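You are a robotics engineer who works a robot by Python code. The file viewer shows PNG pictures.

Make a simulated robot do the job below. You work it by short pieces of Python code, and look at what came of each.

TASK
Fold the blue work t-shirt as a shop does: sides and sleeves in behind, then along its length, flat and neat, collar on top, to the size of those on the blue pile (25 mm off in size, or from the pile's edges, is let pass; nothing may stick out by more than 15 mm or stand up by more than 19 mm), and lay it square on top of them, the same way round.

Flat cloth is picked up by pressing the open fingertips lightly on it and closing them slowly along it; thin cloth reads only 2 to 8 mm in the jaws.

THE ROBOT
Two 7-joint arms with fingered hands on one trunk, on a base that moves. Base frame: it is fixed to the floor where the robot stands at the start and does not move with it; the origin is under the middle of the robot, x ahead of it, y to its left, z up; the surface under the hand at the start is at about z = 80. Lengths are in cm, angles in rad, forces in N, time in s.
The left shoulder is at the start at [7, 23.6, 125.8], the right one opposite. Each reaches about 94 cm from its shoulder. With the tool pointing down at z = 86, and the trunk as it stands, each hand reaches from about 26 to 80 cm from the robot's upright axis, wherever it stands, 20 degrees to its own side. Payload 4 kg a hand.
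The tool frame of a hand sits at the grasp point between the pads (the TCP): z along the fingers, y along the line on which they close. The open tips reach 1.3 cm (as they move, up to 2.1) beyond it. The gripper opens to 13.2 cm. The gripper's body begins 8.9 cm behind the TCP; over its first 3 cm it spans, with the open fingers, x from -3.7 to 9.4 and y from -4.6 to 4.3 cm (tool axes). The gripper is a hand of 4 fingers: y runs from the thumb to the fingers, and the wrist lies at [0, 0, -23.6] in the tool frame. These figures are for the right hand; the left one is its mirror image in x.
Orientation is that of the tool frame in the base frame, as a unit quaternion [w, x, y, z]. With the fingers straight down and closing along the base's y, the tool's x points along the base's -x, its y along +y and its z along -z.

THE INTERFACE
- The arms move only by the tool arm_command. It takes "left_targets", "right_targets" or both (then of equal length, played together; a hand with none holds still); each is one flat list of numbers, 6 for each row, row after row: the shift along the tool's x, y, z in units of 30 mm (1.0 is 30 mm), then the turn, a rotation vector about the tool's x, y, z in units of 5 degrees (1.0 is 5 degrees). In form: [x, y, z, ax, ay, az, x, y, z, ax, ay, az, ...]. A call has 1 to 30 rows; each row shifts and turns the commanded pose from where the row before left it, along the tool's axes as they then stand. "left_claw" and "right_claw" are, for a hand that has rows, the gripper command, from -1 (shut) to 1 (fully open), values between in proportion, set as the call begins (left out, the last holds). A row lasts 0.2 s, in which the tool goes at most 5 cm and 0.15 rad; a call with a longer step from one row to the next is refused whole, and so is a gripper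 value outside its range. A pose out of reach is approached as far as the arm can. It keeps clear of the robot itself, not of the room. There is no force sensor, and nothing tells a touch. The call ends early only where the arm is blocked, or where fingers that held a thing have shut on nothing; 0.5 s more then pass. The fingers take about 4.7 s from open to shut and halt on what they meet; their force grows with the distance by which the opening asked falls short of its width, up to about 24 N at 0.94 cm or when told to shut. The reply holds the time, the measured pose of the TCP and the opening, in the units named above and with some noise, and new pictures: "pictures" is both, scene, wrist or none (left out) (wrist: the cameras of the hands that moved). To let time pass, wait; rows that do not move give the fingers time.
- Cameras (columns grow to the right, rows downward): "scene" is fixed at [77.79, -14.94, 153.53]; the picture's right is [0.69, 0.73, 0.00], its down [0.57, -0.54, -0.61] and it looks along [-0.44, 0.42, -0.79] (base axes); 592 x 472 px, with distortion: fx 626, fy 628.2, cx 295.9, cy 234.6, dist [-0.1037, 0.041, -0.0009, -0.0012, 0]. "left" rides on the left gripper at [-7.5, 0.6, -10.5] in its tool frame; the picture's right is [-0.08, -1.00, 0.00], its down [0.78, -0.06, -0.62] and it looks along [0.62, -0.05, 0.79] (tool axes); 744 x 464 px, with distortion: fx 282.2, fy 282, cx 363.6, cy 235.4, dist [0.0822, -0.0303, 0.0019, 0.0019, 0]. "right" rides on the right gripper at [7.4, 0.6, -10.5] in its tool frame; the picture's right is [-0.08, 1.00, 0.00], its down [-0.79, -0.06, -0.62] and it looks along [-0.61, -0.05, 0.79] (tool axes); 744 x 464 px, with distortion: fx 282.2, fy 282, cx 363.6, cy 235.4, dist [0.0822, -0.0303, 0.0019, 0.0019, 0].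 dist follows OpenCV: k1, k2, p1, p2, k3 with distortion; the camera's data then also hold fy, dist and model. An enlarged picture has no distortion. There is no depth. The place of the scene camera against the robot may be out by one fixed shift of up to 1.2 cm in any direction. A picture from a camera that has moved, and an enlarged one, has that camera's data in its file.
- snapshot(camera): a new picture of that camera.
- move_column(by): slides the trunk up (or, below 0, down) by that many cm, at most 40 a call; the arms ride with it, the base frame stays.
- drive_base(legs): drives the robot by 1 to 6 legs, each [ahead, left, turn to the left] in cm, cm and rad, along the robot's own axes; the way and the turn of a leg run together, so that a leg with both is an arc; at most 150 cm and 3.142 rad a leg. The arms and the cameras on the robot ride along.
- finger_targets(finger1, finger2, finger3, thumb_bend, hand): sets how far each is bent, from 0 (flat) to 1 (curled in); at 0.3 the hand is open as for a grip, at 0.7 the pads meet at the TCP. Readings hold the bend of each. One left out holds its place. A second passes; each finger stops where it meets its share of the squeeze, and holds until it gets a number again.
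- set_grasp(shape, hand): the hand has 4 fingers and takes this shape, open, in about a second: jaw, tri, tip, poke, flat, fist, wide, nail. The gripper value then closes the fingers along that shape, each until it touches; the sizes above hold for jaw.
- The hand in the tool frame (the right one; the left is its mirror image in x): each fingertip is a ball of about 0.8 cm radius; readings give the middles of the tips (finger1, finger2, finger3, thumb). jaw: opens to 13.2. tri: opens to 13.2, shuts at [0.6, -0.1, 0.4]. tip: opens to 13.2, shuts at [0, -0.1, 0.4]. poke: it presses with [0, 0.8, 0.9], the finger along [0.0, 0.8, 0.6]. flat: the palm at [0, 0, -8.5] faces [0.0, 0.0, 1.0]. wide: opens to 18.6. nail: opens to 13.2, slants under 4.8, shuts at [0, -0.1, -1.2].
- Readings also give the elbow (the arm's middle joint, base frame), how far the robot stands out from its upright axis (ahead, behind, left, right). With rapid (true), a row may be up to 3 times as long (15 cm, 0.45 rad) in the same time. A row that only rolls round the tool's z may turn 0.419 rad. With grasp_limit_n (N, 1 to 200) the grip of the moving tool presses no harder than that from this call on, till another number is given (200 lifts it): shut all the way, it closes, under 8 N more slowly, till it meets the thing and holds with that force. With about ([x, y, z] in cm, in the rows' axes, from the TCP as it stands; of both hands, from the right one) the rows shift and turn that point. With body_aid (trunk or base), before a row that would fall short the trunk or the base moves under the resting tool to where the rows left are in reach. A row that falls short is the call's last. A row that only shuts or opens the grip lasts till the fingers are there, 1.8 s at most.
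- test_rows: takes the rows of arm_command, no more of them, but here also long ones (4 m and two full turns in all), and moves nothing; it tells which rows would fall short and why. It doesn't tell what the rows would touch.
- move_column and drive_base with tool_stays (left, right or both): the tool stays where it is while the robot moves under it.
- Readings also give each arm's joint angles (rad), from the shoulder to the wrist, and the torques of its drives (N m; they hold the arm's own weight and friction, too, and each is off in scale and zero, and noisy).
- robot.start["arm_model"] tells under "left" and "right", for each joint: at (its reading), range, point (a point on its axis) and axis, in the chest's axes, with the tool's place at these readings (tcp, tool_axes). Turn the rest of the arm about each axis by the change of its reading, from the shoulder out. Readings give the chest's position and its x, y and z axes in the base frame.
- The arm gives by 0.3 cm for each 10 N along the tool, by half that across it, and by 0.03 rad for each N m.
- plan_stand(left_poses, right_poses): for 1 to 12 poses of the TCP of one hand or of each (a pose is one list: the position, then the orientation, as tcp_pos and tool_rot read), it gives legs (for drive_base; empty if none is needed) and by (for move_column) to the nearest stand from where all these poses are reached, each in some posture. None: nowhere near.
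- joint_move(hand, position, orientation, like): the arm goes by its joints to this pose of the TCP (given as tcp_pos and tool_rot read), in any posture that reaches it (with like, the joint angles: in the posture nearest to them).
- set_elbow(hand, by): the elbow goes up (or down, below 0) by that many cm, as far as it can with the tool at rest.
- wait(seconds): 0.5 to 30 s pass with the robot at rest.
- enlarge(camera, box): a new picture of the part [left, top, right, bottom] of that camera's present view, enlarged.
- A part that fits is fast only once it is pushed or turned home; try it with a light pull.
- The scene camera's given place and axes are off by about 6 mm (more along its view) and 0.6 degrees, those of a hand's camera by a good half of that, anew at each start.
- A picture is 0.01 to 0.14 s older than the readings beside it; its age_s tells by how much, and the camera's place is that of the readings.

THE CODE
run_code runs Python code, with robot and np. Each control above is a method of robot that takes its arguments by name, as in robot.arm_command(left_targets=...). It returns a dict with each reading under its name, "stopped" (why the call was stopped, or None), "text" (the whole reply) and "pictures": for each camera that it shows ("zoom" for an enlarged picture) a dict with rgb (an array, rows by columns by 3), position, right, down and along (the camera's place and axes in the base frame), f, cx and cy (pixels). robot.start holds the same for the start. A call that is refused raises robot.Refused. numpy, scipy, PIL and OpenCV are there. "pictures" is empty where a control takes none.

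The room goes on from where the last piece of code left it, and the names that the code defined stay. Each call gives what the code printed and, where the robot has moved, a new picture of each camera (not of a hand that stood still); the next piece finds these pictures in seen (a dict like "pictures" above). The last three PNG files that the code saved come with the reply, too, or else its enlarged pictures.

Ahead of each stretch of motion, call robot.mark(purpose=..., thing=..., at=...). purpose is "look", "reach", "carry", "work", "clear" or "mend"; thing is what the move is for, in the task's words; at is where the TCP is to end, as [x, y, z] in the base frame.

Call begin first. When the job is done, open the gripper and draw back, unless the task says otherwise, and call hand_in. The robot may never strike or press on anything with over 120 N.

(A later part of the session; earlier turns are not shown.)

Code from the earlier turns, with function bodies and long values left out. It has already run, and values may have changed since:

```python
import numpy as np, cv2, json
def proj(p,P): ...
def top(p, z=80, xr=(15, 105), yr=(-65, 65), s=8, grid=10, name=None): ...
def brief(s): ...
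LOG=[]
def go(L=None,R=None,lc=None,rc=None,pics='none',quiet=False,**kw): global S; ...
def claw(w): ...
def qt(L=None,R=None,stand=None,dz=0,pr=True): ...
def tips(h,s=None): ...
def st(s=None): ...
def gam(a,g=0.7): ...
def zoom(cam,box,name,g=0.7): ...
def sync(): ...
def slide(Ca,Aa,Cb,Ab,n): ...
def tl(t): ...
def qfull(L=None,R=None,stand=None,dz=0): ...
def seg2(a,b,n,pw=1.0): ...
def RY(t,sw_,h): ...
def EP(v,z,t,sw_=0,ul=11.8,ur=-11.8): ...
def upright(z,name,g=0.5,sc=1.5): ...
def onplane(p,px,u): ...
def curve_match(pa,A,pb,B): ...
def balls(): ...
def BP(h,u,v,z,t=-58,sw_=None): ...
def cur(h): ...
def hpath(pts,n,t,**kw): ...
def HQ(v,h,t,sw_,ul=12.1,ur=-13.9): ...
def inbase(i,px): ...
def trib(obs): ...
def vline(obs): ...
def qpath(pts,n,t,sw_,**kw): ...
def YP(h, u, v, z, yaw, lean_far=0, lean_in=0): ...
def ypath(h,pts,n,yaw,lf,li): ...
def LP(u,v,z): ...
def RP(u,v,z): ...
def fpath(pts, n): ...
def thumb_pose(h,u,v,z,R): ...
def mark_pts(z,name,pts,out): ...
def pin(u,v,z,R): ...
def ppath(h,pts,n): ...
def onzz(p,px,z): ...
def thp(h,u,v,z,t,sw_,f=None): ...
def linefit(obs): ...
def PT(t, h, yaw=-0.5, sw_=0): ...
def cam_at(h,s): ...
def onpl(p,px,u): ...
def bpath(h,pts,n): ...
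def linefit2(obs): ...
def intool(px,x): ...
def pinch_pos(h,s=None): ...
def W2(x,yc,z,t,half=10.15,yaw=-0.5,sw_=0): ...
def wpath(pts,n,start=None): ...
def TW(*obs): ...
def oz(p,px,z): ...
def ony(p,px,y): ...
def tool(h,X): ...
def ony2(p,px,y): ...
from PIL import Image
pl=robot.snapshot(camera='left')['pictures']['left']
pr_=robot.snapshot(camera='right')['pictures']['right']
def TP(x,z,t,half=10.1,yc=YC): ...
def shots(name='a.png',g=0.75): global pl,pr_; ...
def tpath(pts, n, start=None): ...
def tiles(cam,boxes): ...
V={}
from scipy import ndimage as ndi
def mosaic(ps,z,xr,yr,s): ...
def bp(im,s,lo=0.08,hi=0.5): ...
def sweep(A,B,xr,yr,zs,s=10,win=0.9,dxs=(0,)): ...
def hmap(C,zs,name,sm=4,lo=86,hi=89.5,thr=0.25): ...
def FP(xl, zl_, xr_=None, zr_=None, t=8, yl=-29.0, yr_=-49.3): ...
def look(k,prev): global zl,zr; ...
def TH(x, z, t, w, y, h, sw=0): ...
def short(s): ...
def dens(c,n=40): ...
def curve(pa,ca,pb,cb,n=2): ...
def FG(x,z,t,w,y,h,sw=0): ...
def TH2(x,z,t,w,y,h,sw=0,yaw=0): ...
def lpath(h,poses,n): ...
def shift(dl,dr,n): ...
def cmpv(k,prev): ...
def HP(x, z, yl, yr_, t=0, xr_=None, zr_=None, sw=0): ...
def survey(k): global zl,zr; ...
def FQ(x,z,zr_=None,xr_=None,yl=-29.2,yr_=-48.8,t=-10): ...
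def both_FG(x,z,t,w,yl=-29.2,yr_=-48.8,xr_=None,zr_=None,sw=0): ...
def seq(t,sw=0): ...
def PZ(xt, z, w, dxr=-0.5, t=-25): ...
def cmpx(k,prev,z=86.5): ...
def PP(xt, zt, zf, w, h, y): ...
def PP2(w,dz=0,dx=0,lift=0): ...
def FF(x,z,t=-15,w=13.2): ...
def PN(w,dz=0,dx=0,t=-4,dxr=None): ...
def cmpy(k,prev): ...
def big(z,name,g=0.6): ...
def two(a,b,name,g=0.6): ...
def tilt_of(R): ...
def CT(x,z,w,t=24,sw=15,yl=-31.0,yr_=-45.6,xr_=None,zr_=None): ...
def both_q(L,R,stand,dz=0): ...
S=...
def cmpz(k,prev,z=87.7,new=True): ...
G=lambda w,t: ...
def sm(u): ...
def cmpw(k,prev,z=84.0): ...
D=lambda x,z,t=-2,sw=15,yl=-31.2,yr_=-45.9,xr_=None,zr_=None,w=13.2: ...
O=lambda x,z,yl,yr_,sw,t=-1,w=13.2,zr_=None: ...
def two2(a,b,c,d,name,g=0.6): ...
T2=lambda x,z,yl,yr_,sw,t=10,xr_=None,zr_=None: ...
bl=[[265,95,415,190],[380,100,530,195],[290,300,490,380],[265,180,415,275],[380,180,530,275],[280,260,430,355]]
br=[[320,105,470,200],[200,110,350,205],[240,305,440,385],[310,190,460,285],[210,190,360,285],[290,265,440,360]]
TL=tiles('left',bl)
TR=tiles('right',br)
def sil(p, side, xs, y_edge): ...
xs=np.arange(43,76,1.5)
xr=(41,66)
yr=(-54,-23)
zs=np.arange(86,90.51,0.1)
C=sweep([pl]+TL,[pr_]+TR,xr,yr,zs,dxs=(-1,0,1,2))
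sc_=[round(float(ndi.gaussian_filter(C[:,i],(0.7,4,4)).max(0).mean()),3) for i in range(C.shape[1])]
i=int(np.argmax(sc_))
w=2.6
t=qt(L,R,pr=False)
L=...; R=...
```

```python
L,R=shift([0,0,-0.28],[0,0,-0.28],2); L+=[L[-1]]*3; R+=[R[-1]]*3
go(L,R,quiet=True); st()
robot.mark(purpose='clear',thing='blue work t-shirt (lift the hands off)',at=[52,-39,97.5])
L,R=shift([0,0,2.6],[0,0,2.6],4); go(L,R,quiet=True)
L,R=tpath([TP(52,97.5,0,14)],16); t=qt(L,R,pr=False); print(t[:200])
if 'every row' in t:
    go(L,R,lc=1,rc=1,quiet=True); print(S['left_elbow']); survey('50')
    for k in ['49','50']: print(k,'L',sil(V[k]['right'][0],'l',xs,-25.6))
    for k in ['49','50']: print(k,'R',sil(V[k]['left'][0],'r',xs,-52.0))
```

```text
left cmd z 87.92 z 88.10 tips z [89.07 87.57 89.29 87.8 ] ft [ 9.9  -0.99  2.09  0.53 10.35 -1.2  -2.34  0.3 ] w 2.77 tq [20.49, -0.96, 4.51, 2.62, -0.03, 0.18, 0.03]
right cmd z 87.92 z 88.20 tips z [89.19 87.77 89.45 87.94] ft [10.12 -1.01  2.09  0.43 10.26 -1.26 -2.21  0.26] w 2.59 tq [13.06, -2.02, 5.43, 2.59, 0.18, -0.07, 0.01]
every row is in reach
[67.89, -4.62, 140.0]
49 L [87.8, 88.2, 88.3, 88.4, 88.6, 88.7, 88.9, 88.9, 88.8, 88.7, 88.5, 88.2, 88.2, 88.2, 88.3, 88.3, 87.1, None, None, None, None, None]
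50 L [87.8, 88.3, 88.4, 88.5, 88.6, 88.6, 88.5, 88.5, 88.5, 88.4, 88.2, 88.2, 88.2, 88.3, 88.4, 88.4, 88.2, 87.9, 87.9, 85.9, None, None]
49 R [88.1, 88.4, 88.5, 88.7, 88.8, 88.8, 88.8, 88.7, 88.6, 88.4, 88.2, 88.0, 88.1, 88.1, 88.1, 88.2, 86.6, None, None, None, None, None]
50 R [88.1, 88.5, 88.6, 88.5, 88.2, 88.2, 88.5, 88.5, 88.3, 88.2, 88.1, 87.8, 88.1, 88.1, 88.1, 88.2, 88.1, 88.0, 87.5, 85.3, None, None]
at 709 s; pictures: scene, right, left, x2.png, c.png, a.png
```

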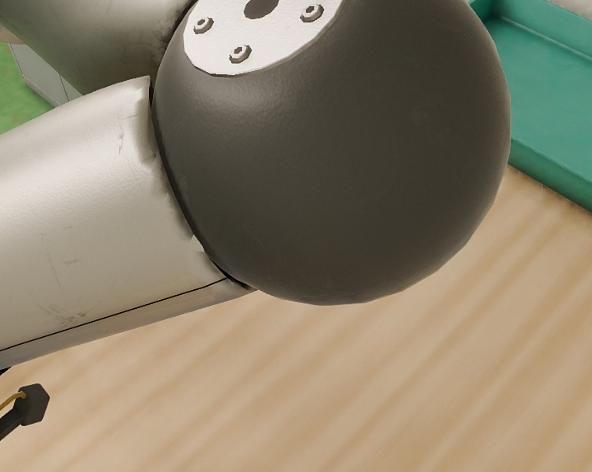

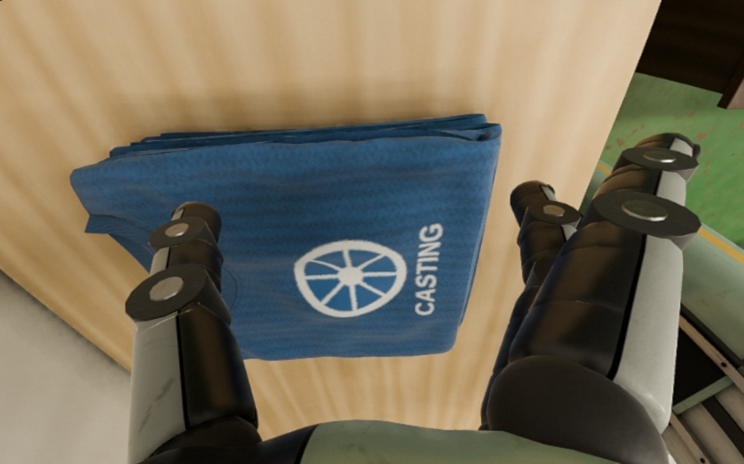

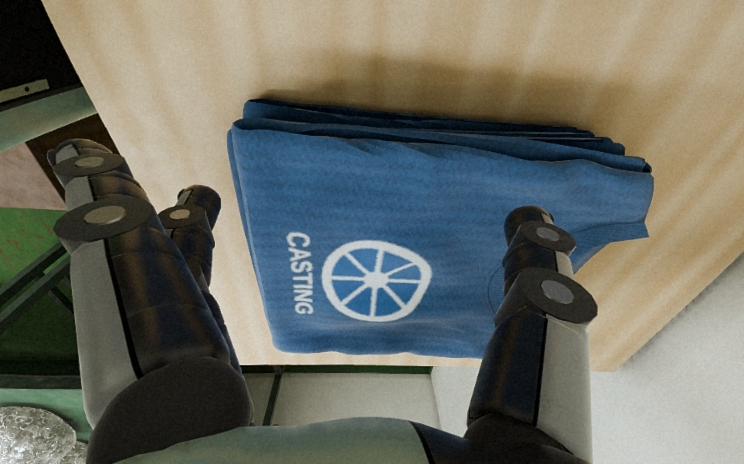

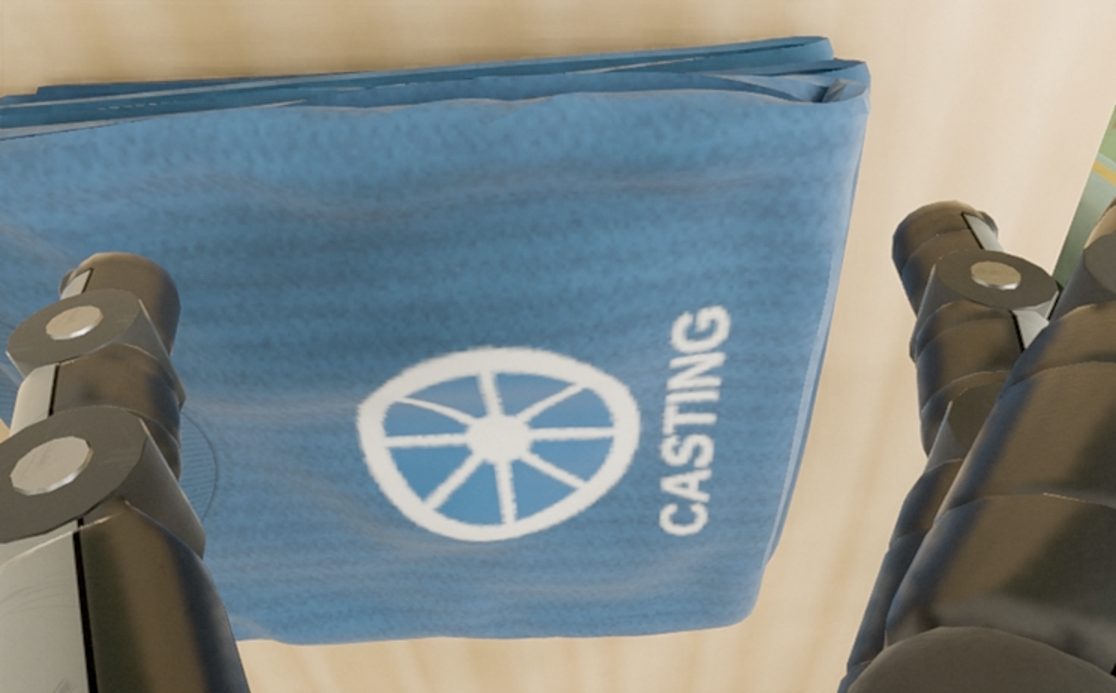

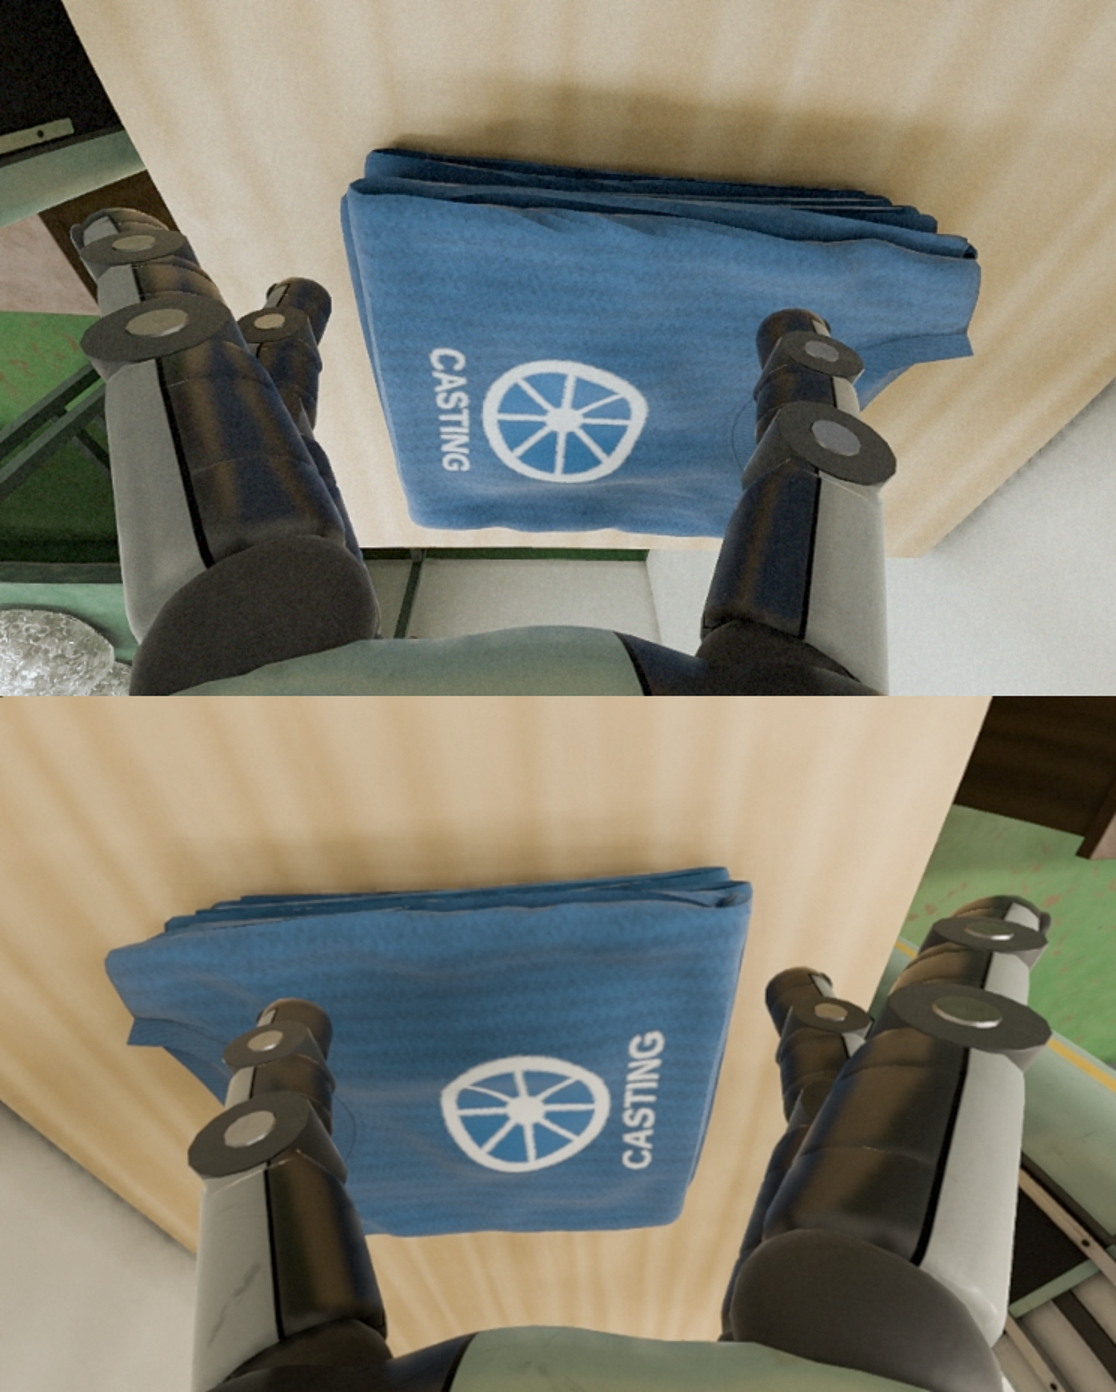

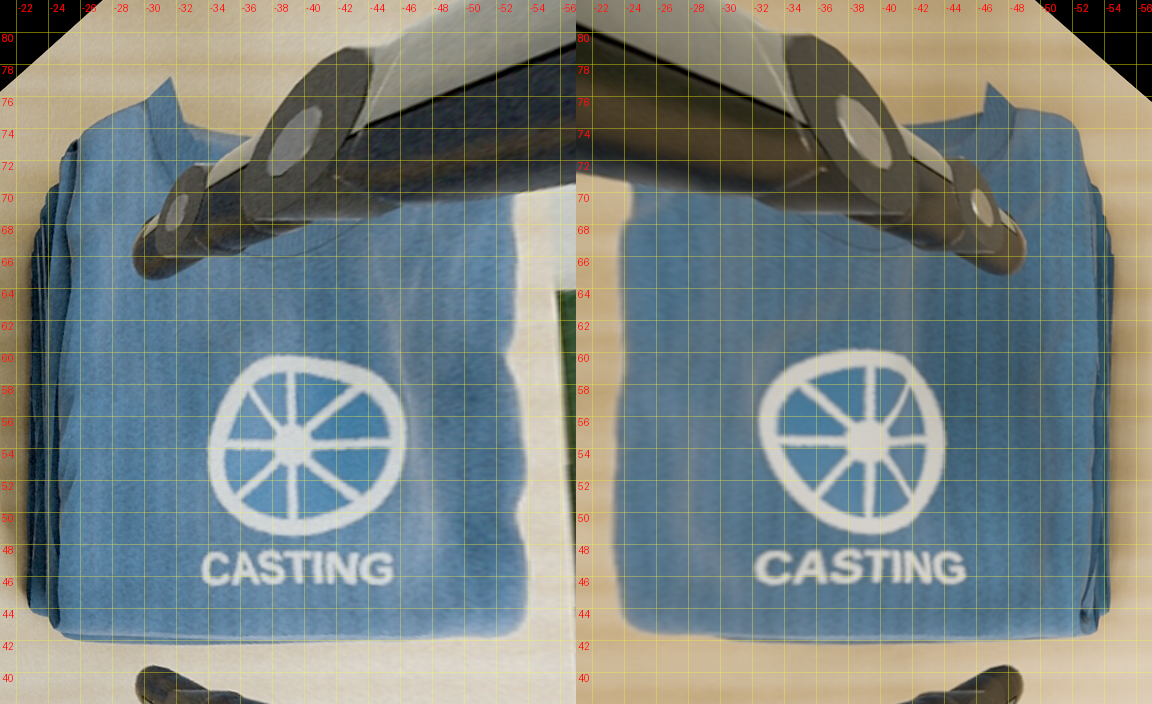

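```python
robot.mark(purpose='clear',thing='blue work t-shirt (draw back clear of the pile)',at=[36,-36,105])
S=robot.drive_base(legs=[[-14,0,0]]); LOG.append(S); print(S['stopped'],S['robot x, y, heading']); sync()
L,R=shift([-2,0,8],[-2,0,8],8); t=qt(L,R,pr=False); print(t[:200])
if 'every row' in t: go(L,R,quiet=True)
brief(S)
shots('c.png'); V['51']=dict(left=[pl],right=[pr_])
a=top(pl,87.5,(36,82),(-57,-21),15,2); b_=top(pr_,87.5,(36,82),(-57,-21),15,2)
Image.fromarray(gam(np.hstack([a,b_]),0.65)).save('a.png')
```

```text
None [7.94, -20.91, -0.215]
right hand would fall short: row 7 (row 7: joint 4, 5 at its end (1 is at the shoulder); short by 0.6 cm and 0.0 rad; the last pose is in reach with the trunk moved by 5.
t 711.0 stopped None base [7.94, -20.91, -0.215] chest z 133.86
  left [ 38.18 -22.05  97.55] err [0. 0. 0.] rot err [0. 0. 0.] w 13.19 bend [0.03, 0.3, 0.01, 0.3]
     q [1.784, 0.229, -1.967, 2.381, -1.18, -0.103, 0.728] tq [20.48, 0.62, 4.78, 0.93, 0.01, 0.17, 0.02] elb [54.31, -1.69, 140.0]
  right [ 38.28 -50.13  97.48] err [0. 0. 0.] rot err [0. 0. 0.] w 13.19 bend [0.01, 0.3, 0.02, 0.3]
     q [1.817, 0.869, -2.072, 2.393, -1.241, -0.119, -0.319] tq [13.53, -3.8, 7.0, 1.74, 0.11, 0.06, 0.02] elb [28.61, -74.81, 138.41]
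at 711 s; pictures: scene, right, left, c.png, a.png
```

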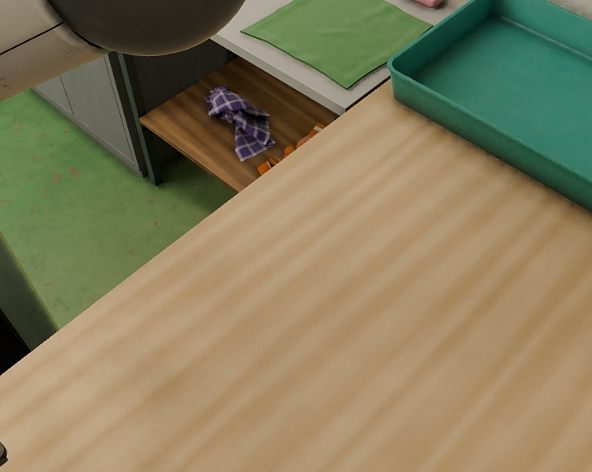

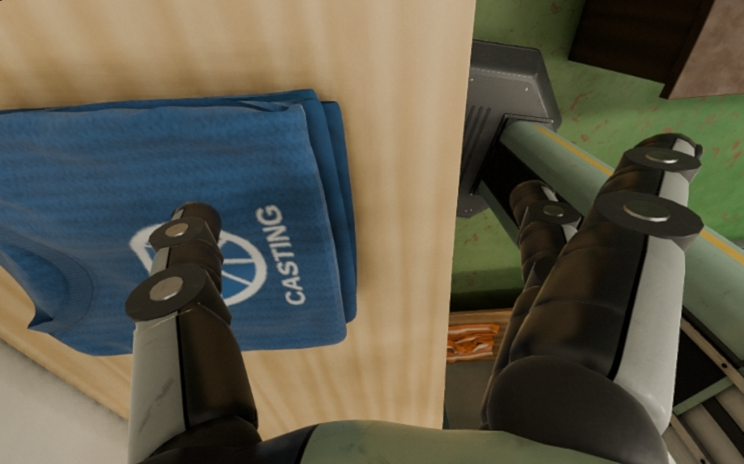

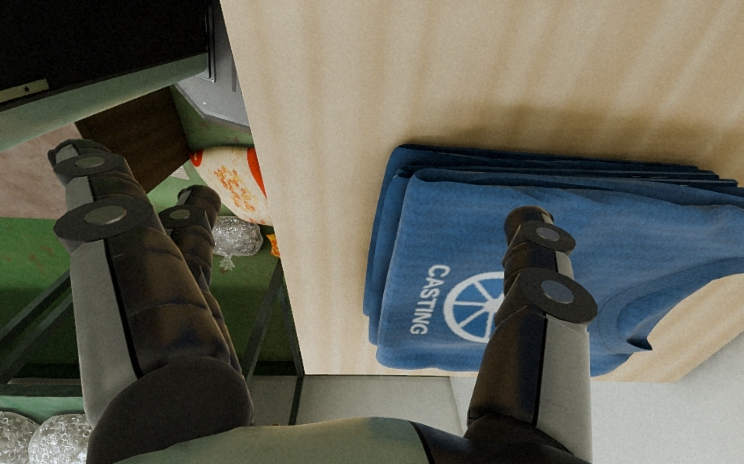

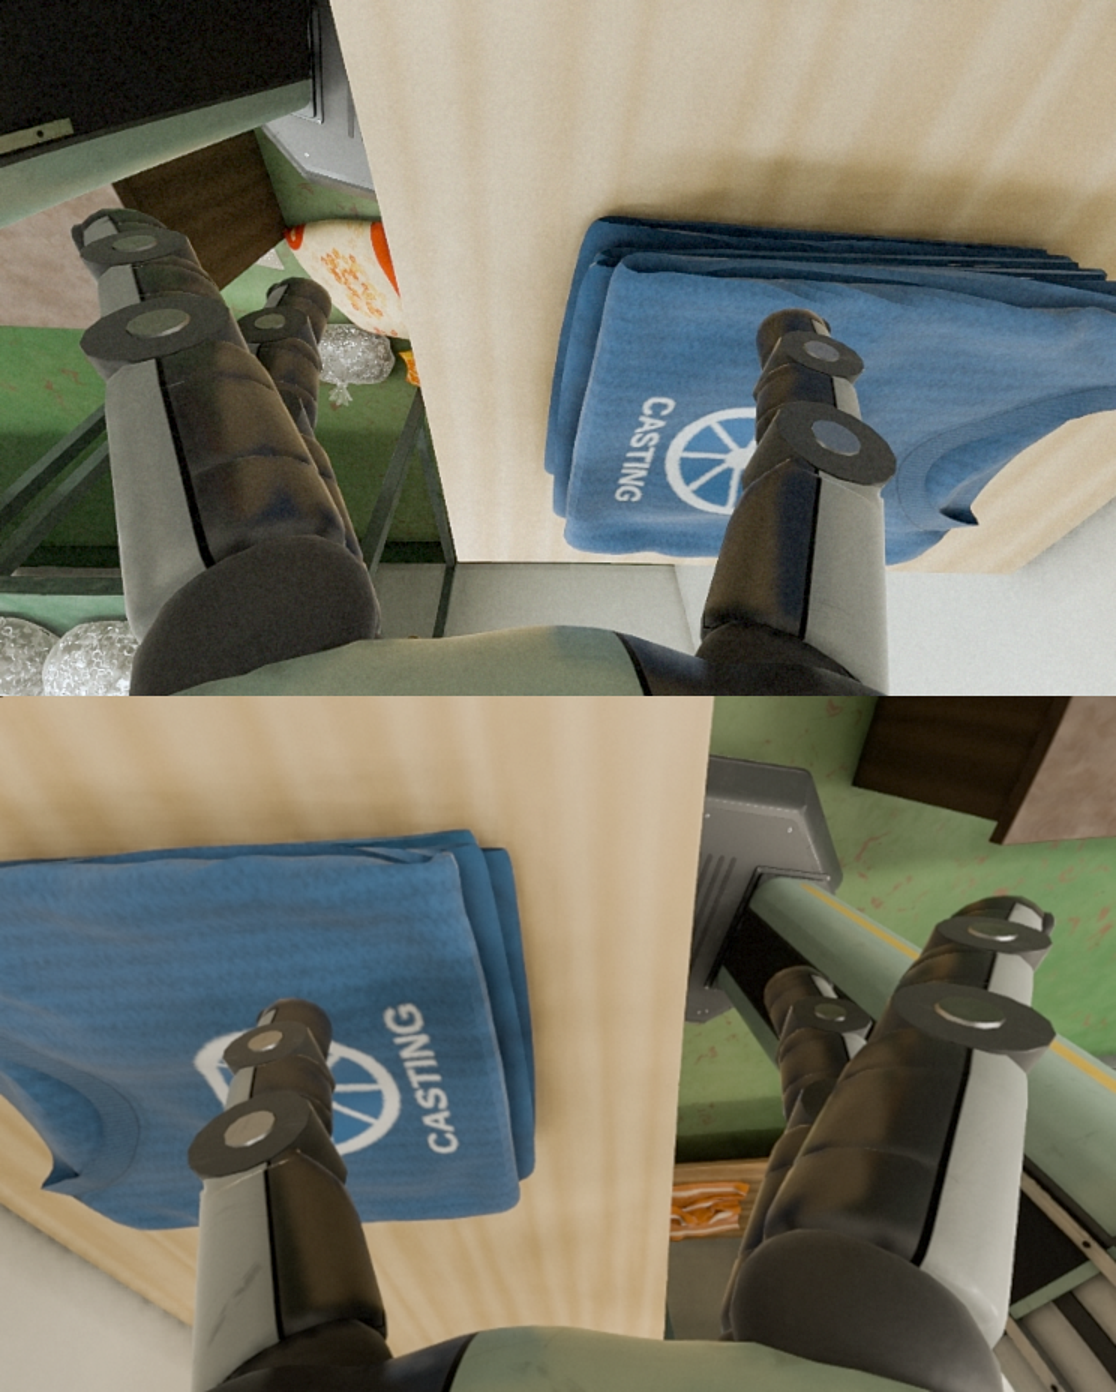

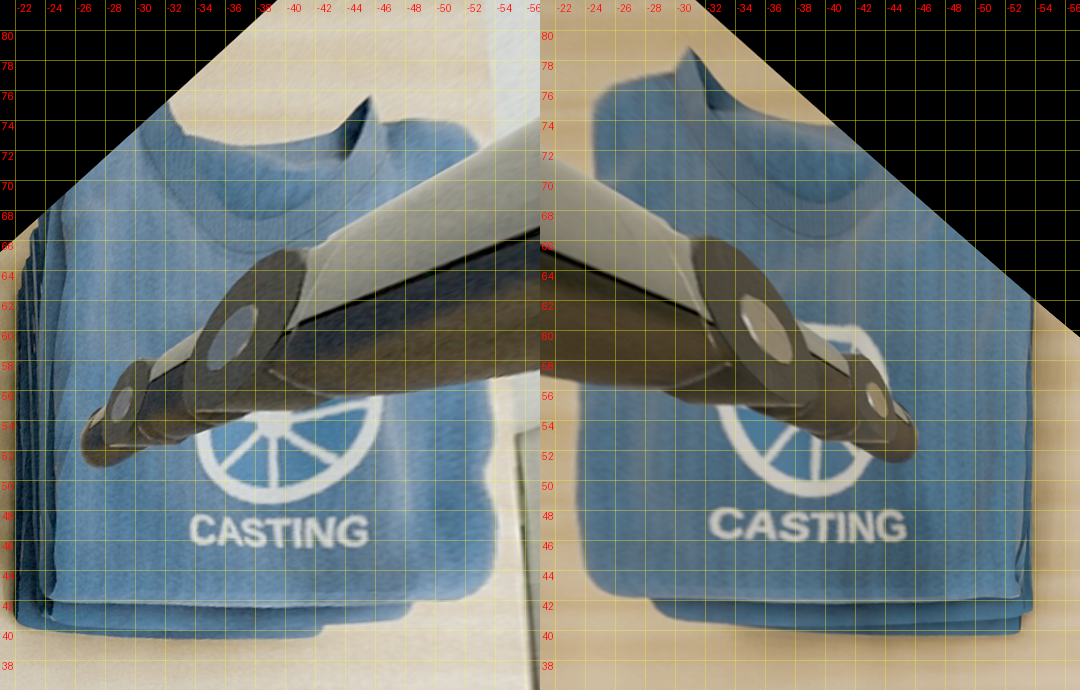

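```python
S=robot.move_column(by=9); LOG.append(S); sync(); brief(S)
shots('c.png'); V['52']=dict(left=[pl],right=[pr_])
zl=zoom('left',[350,150,690,370],'a.png',0.65); zr=zoom('right',[30,120,390,360],'b.png',0.65)
```

```text
t 712.8 stopped None base [7.96, -20.92, -0.215] chest z 142.68
  left [ 38.26 -22.05 106.45] err [0. 0. 0.] rot err [0. 0. 0.] w 13.19 bend [0.03, 0.3, 0.01, 0.3]
     q [1.787, 0.229, -1.965, 2.384, -1.178, -0.099, 0.733] tq [21.83, -0.08, 5.2, 1.62, -0.21, 0.11, 0.07] elb [54.3, -1.7, 148.9]
  right [ 38.45 -50.15 106.4 ] err [0. 0. 0.] rot err [0. 0. 0.] w 13.19 bend [0.01, 0.3, 0.02, 0.3]
     q [1.82, 0.869, -2.072, 2.393, -1.241, -0.115, -0.318] tq [14.52, -2.91, 7.13, 2.35, -0.05, 0.06, 0.08] elb [28.6, -74.8, 147.3]
at 713 s; pictures: scene, right, left, c.png, a.png, b.png
```

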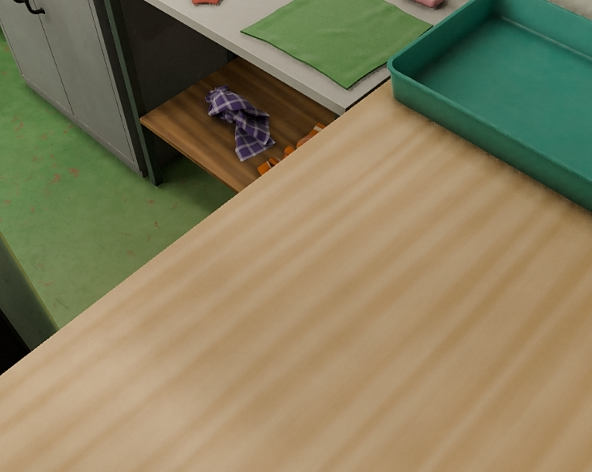

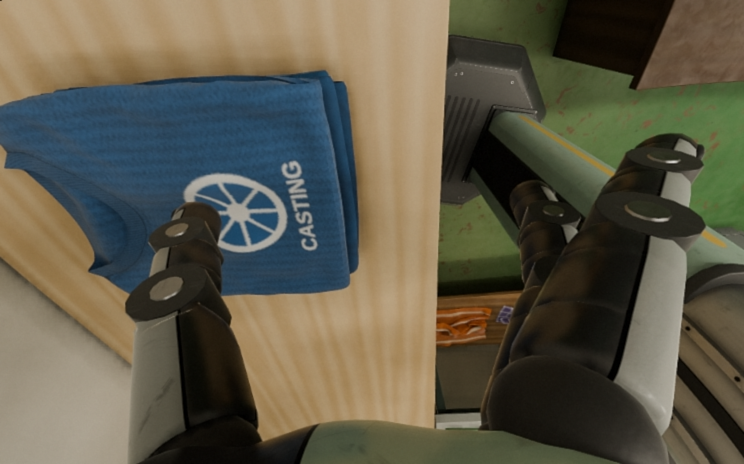

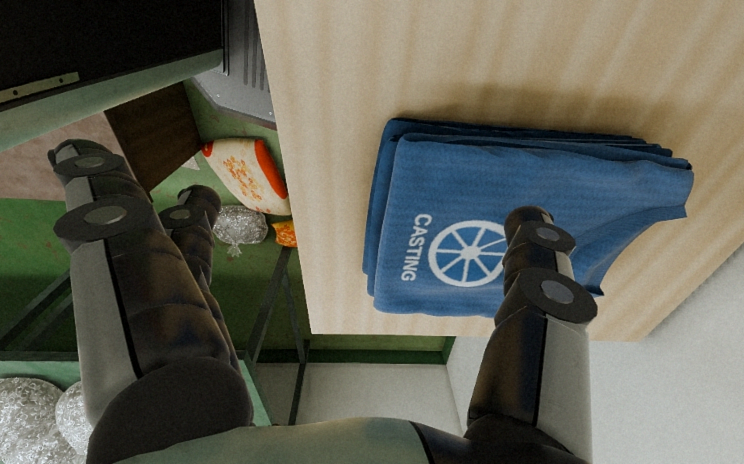

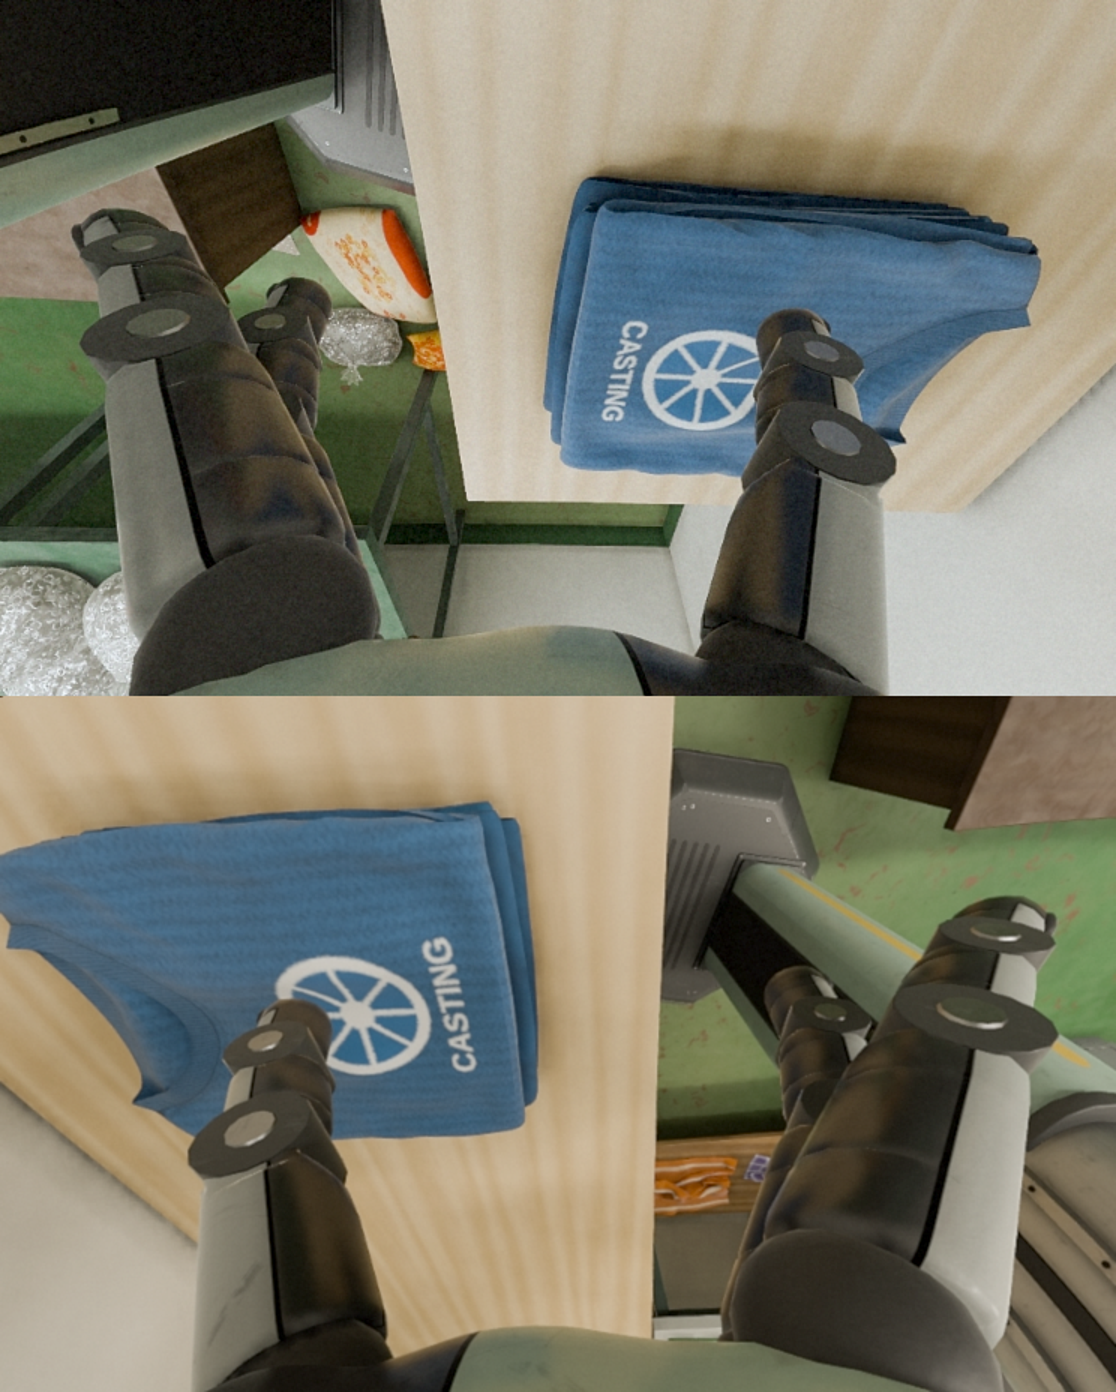

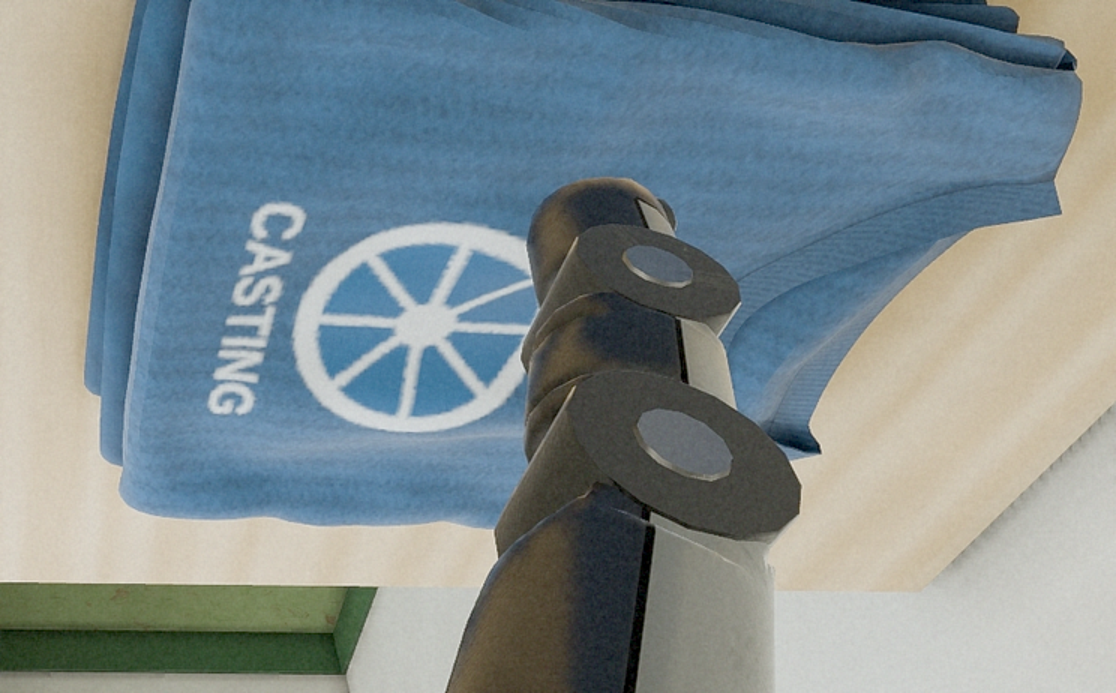

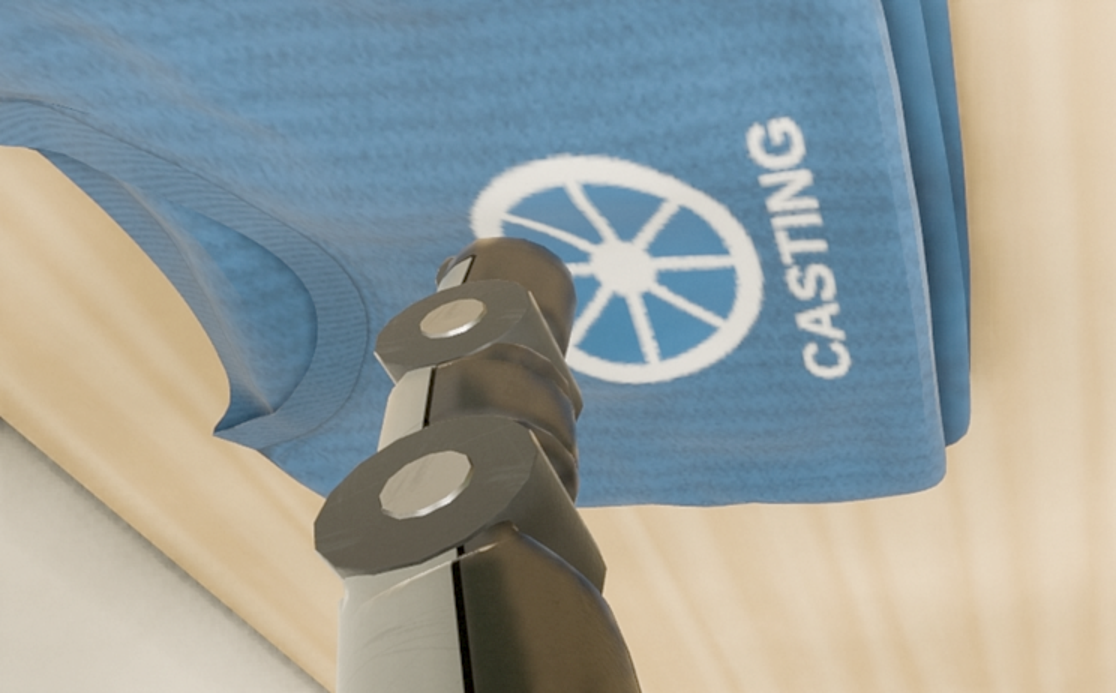

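Request:
hand_in()

```text
Handed in.
```

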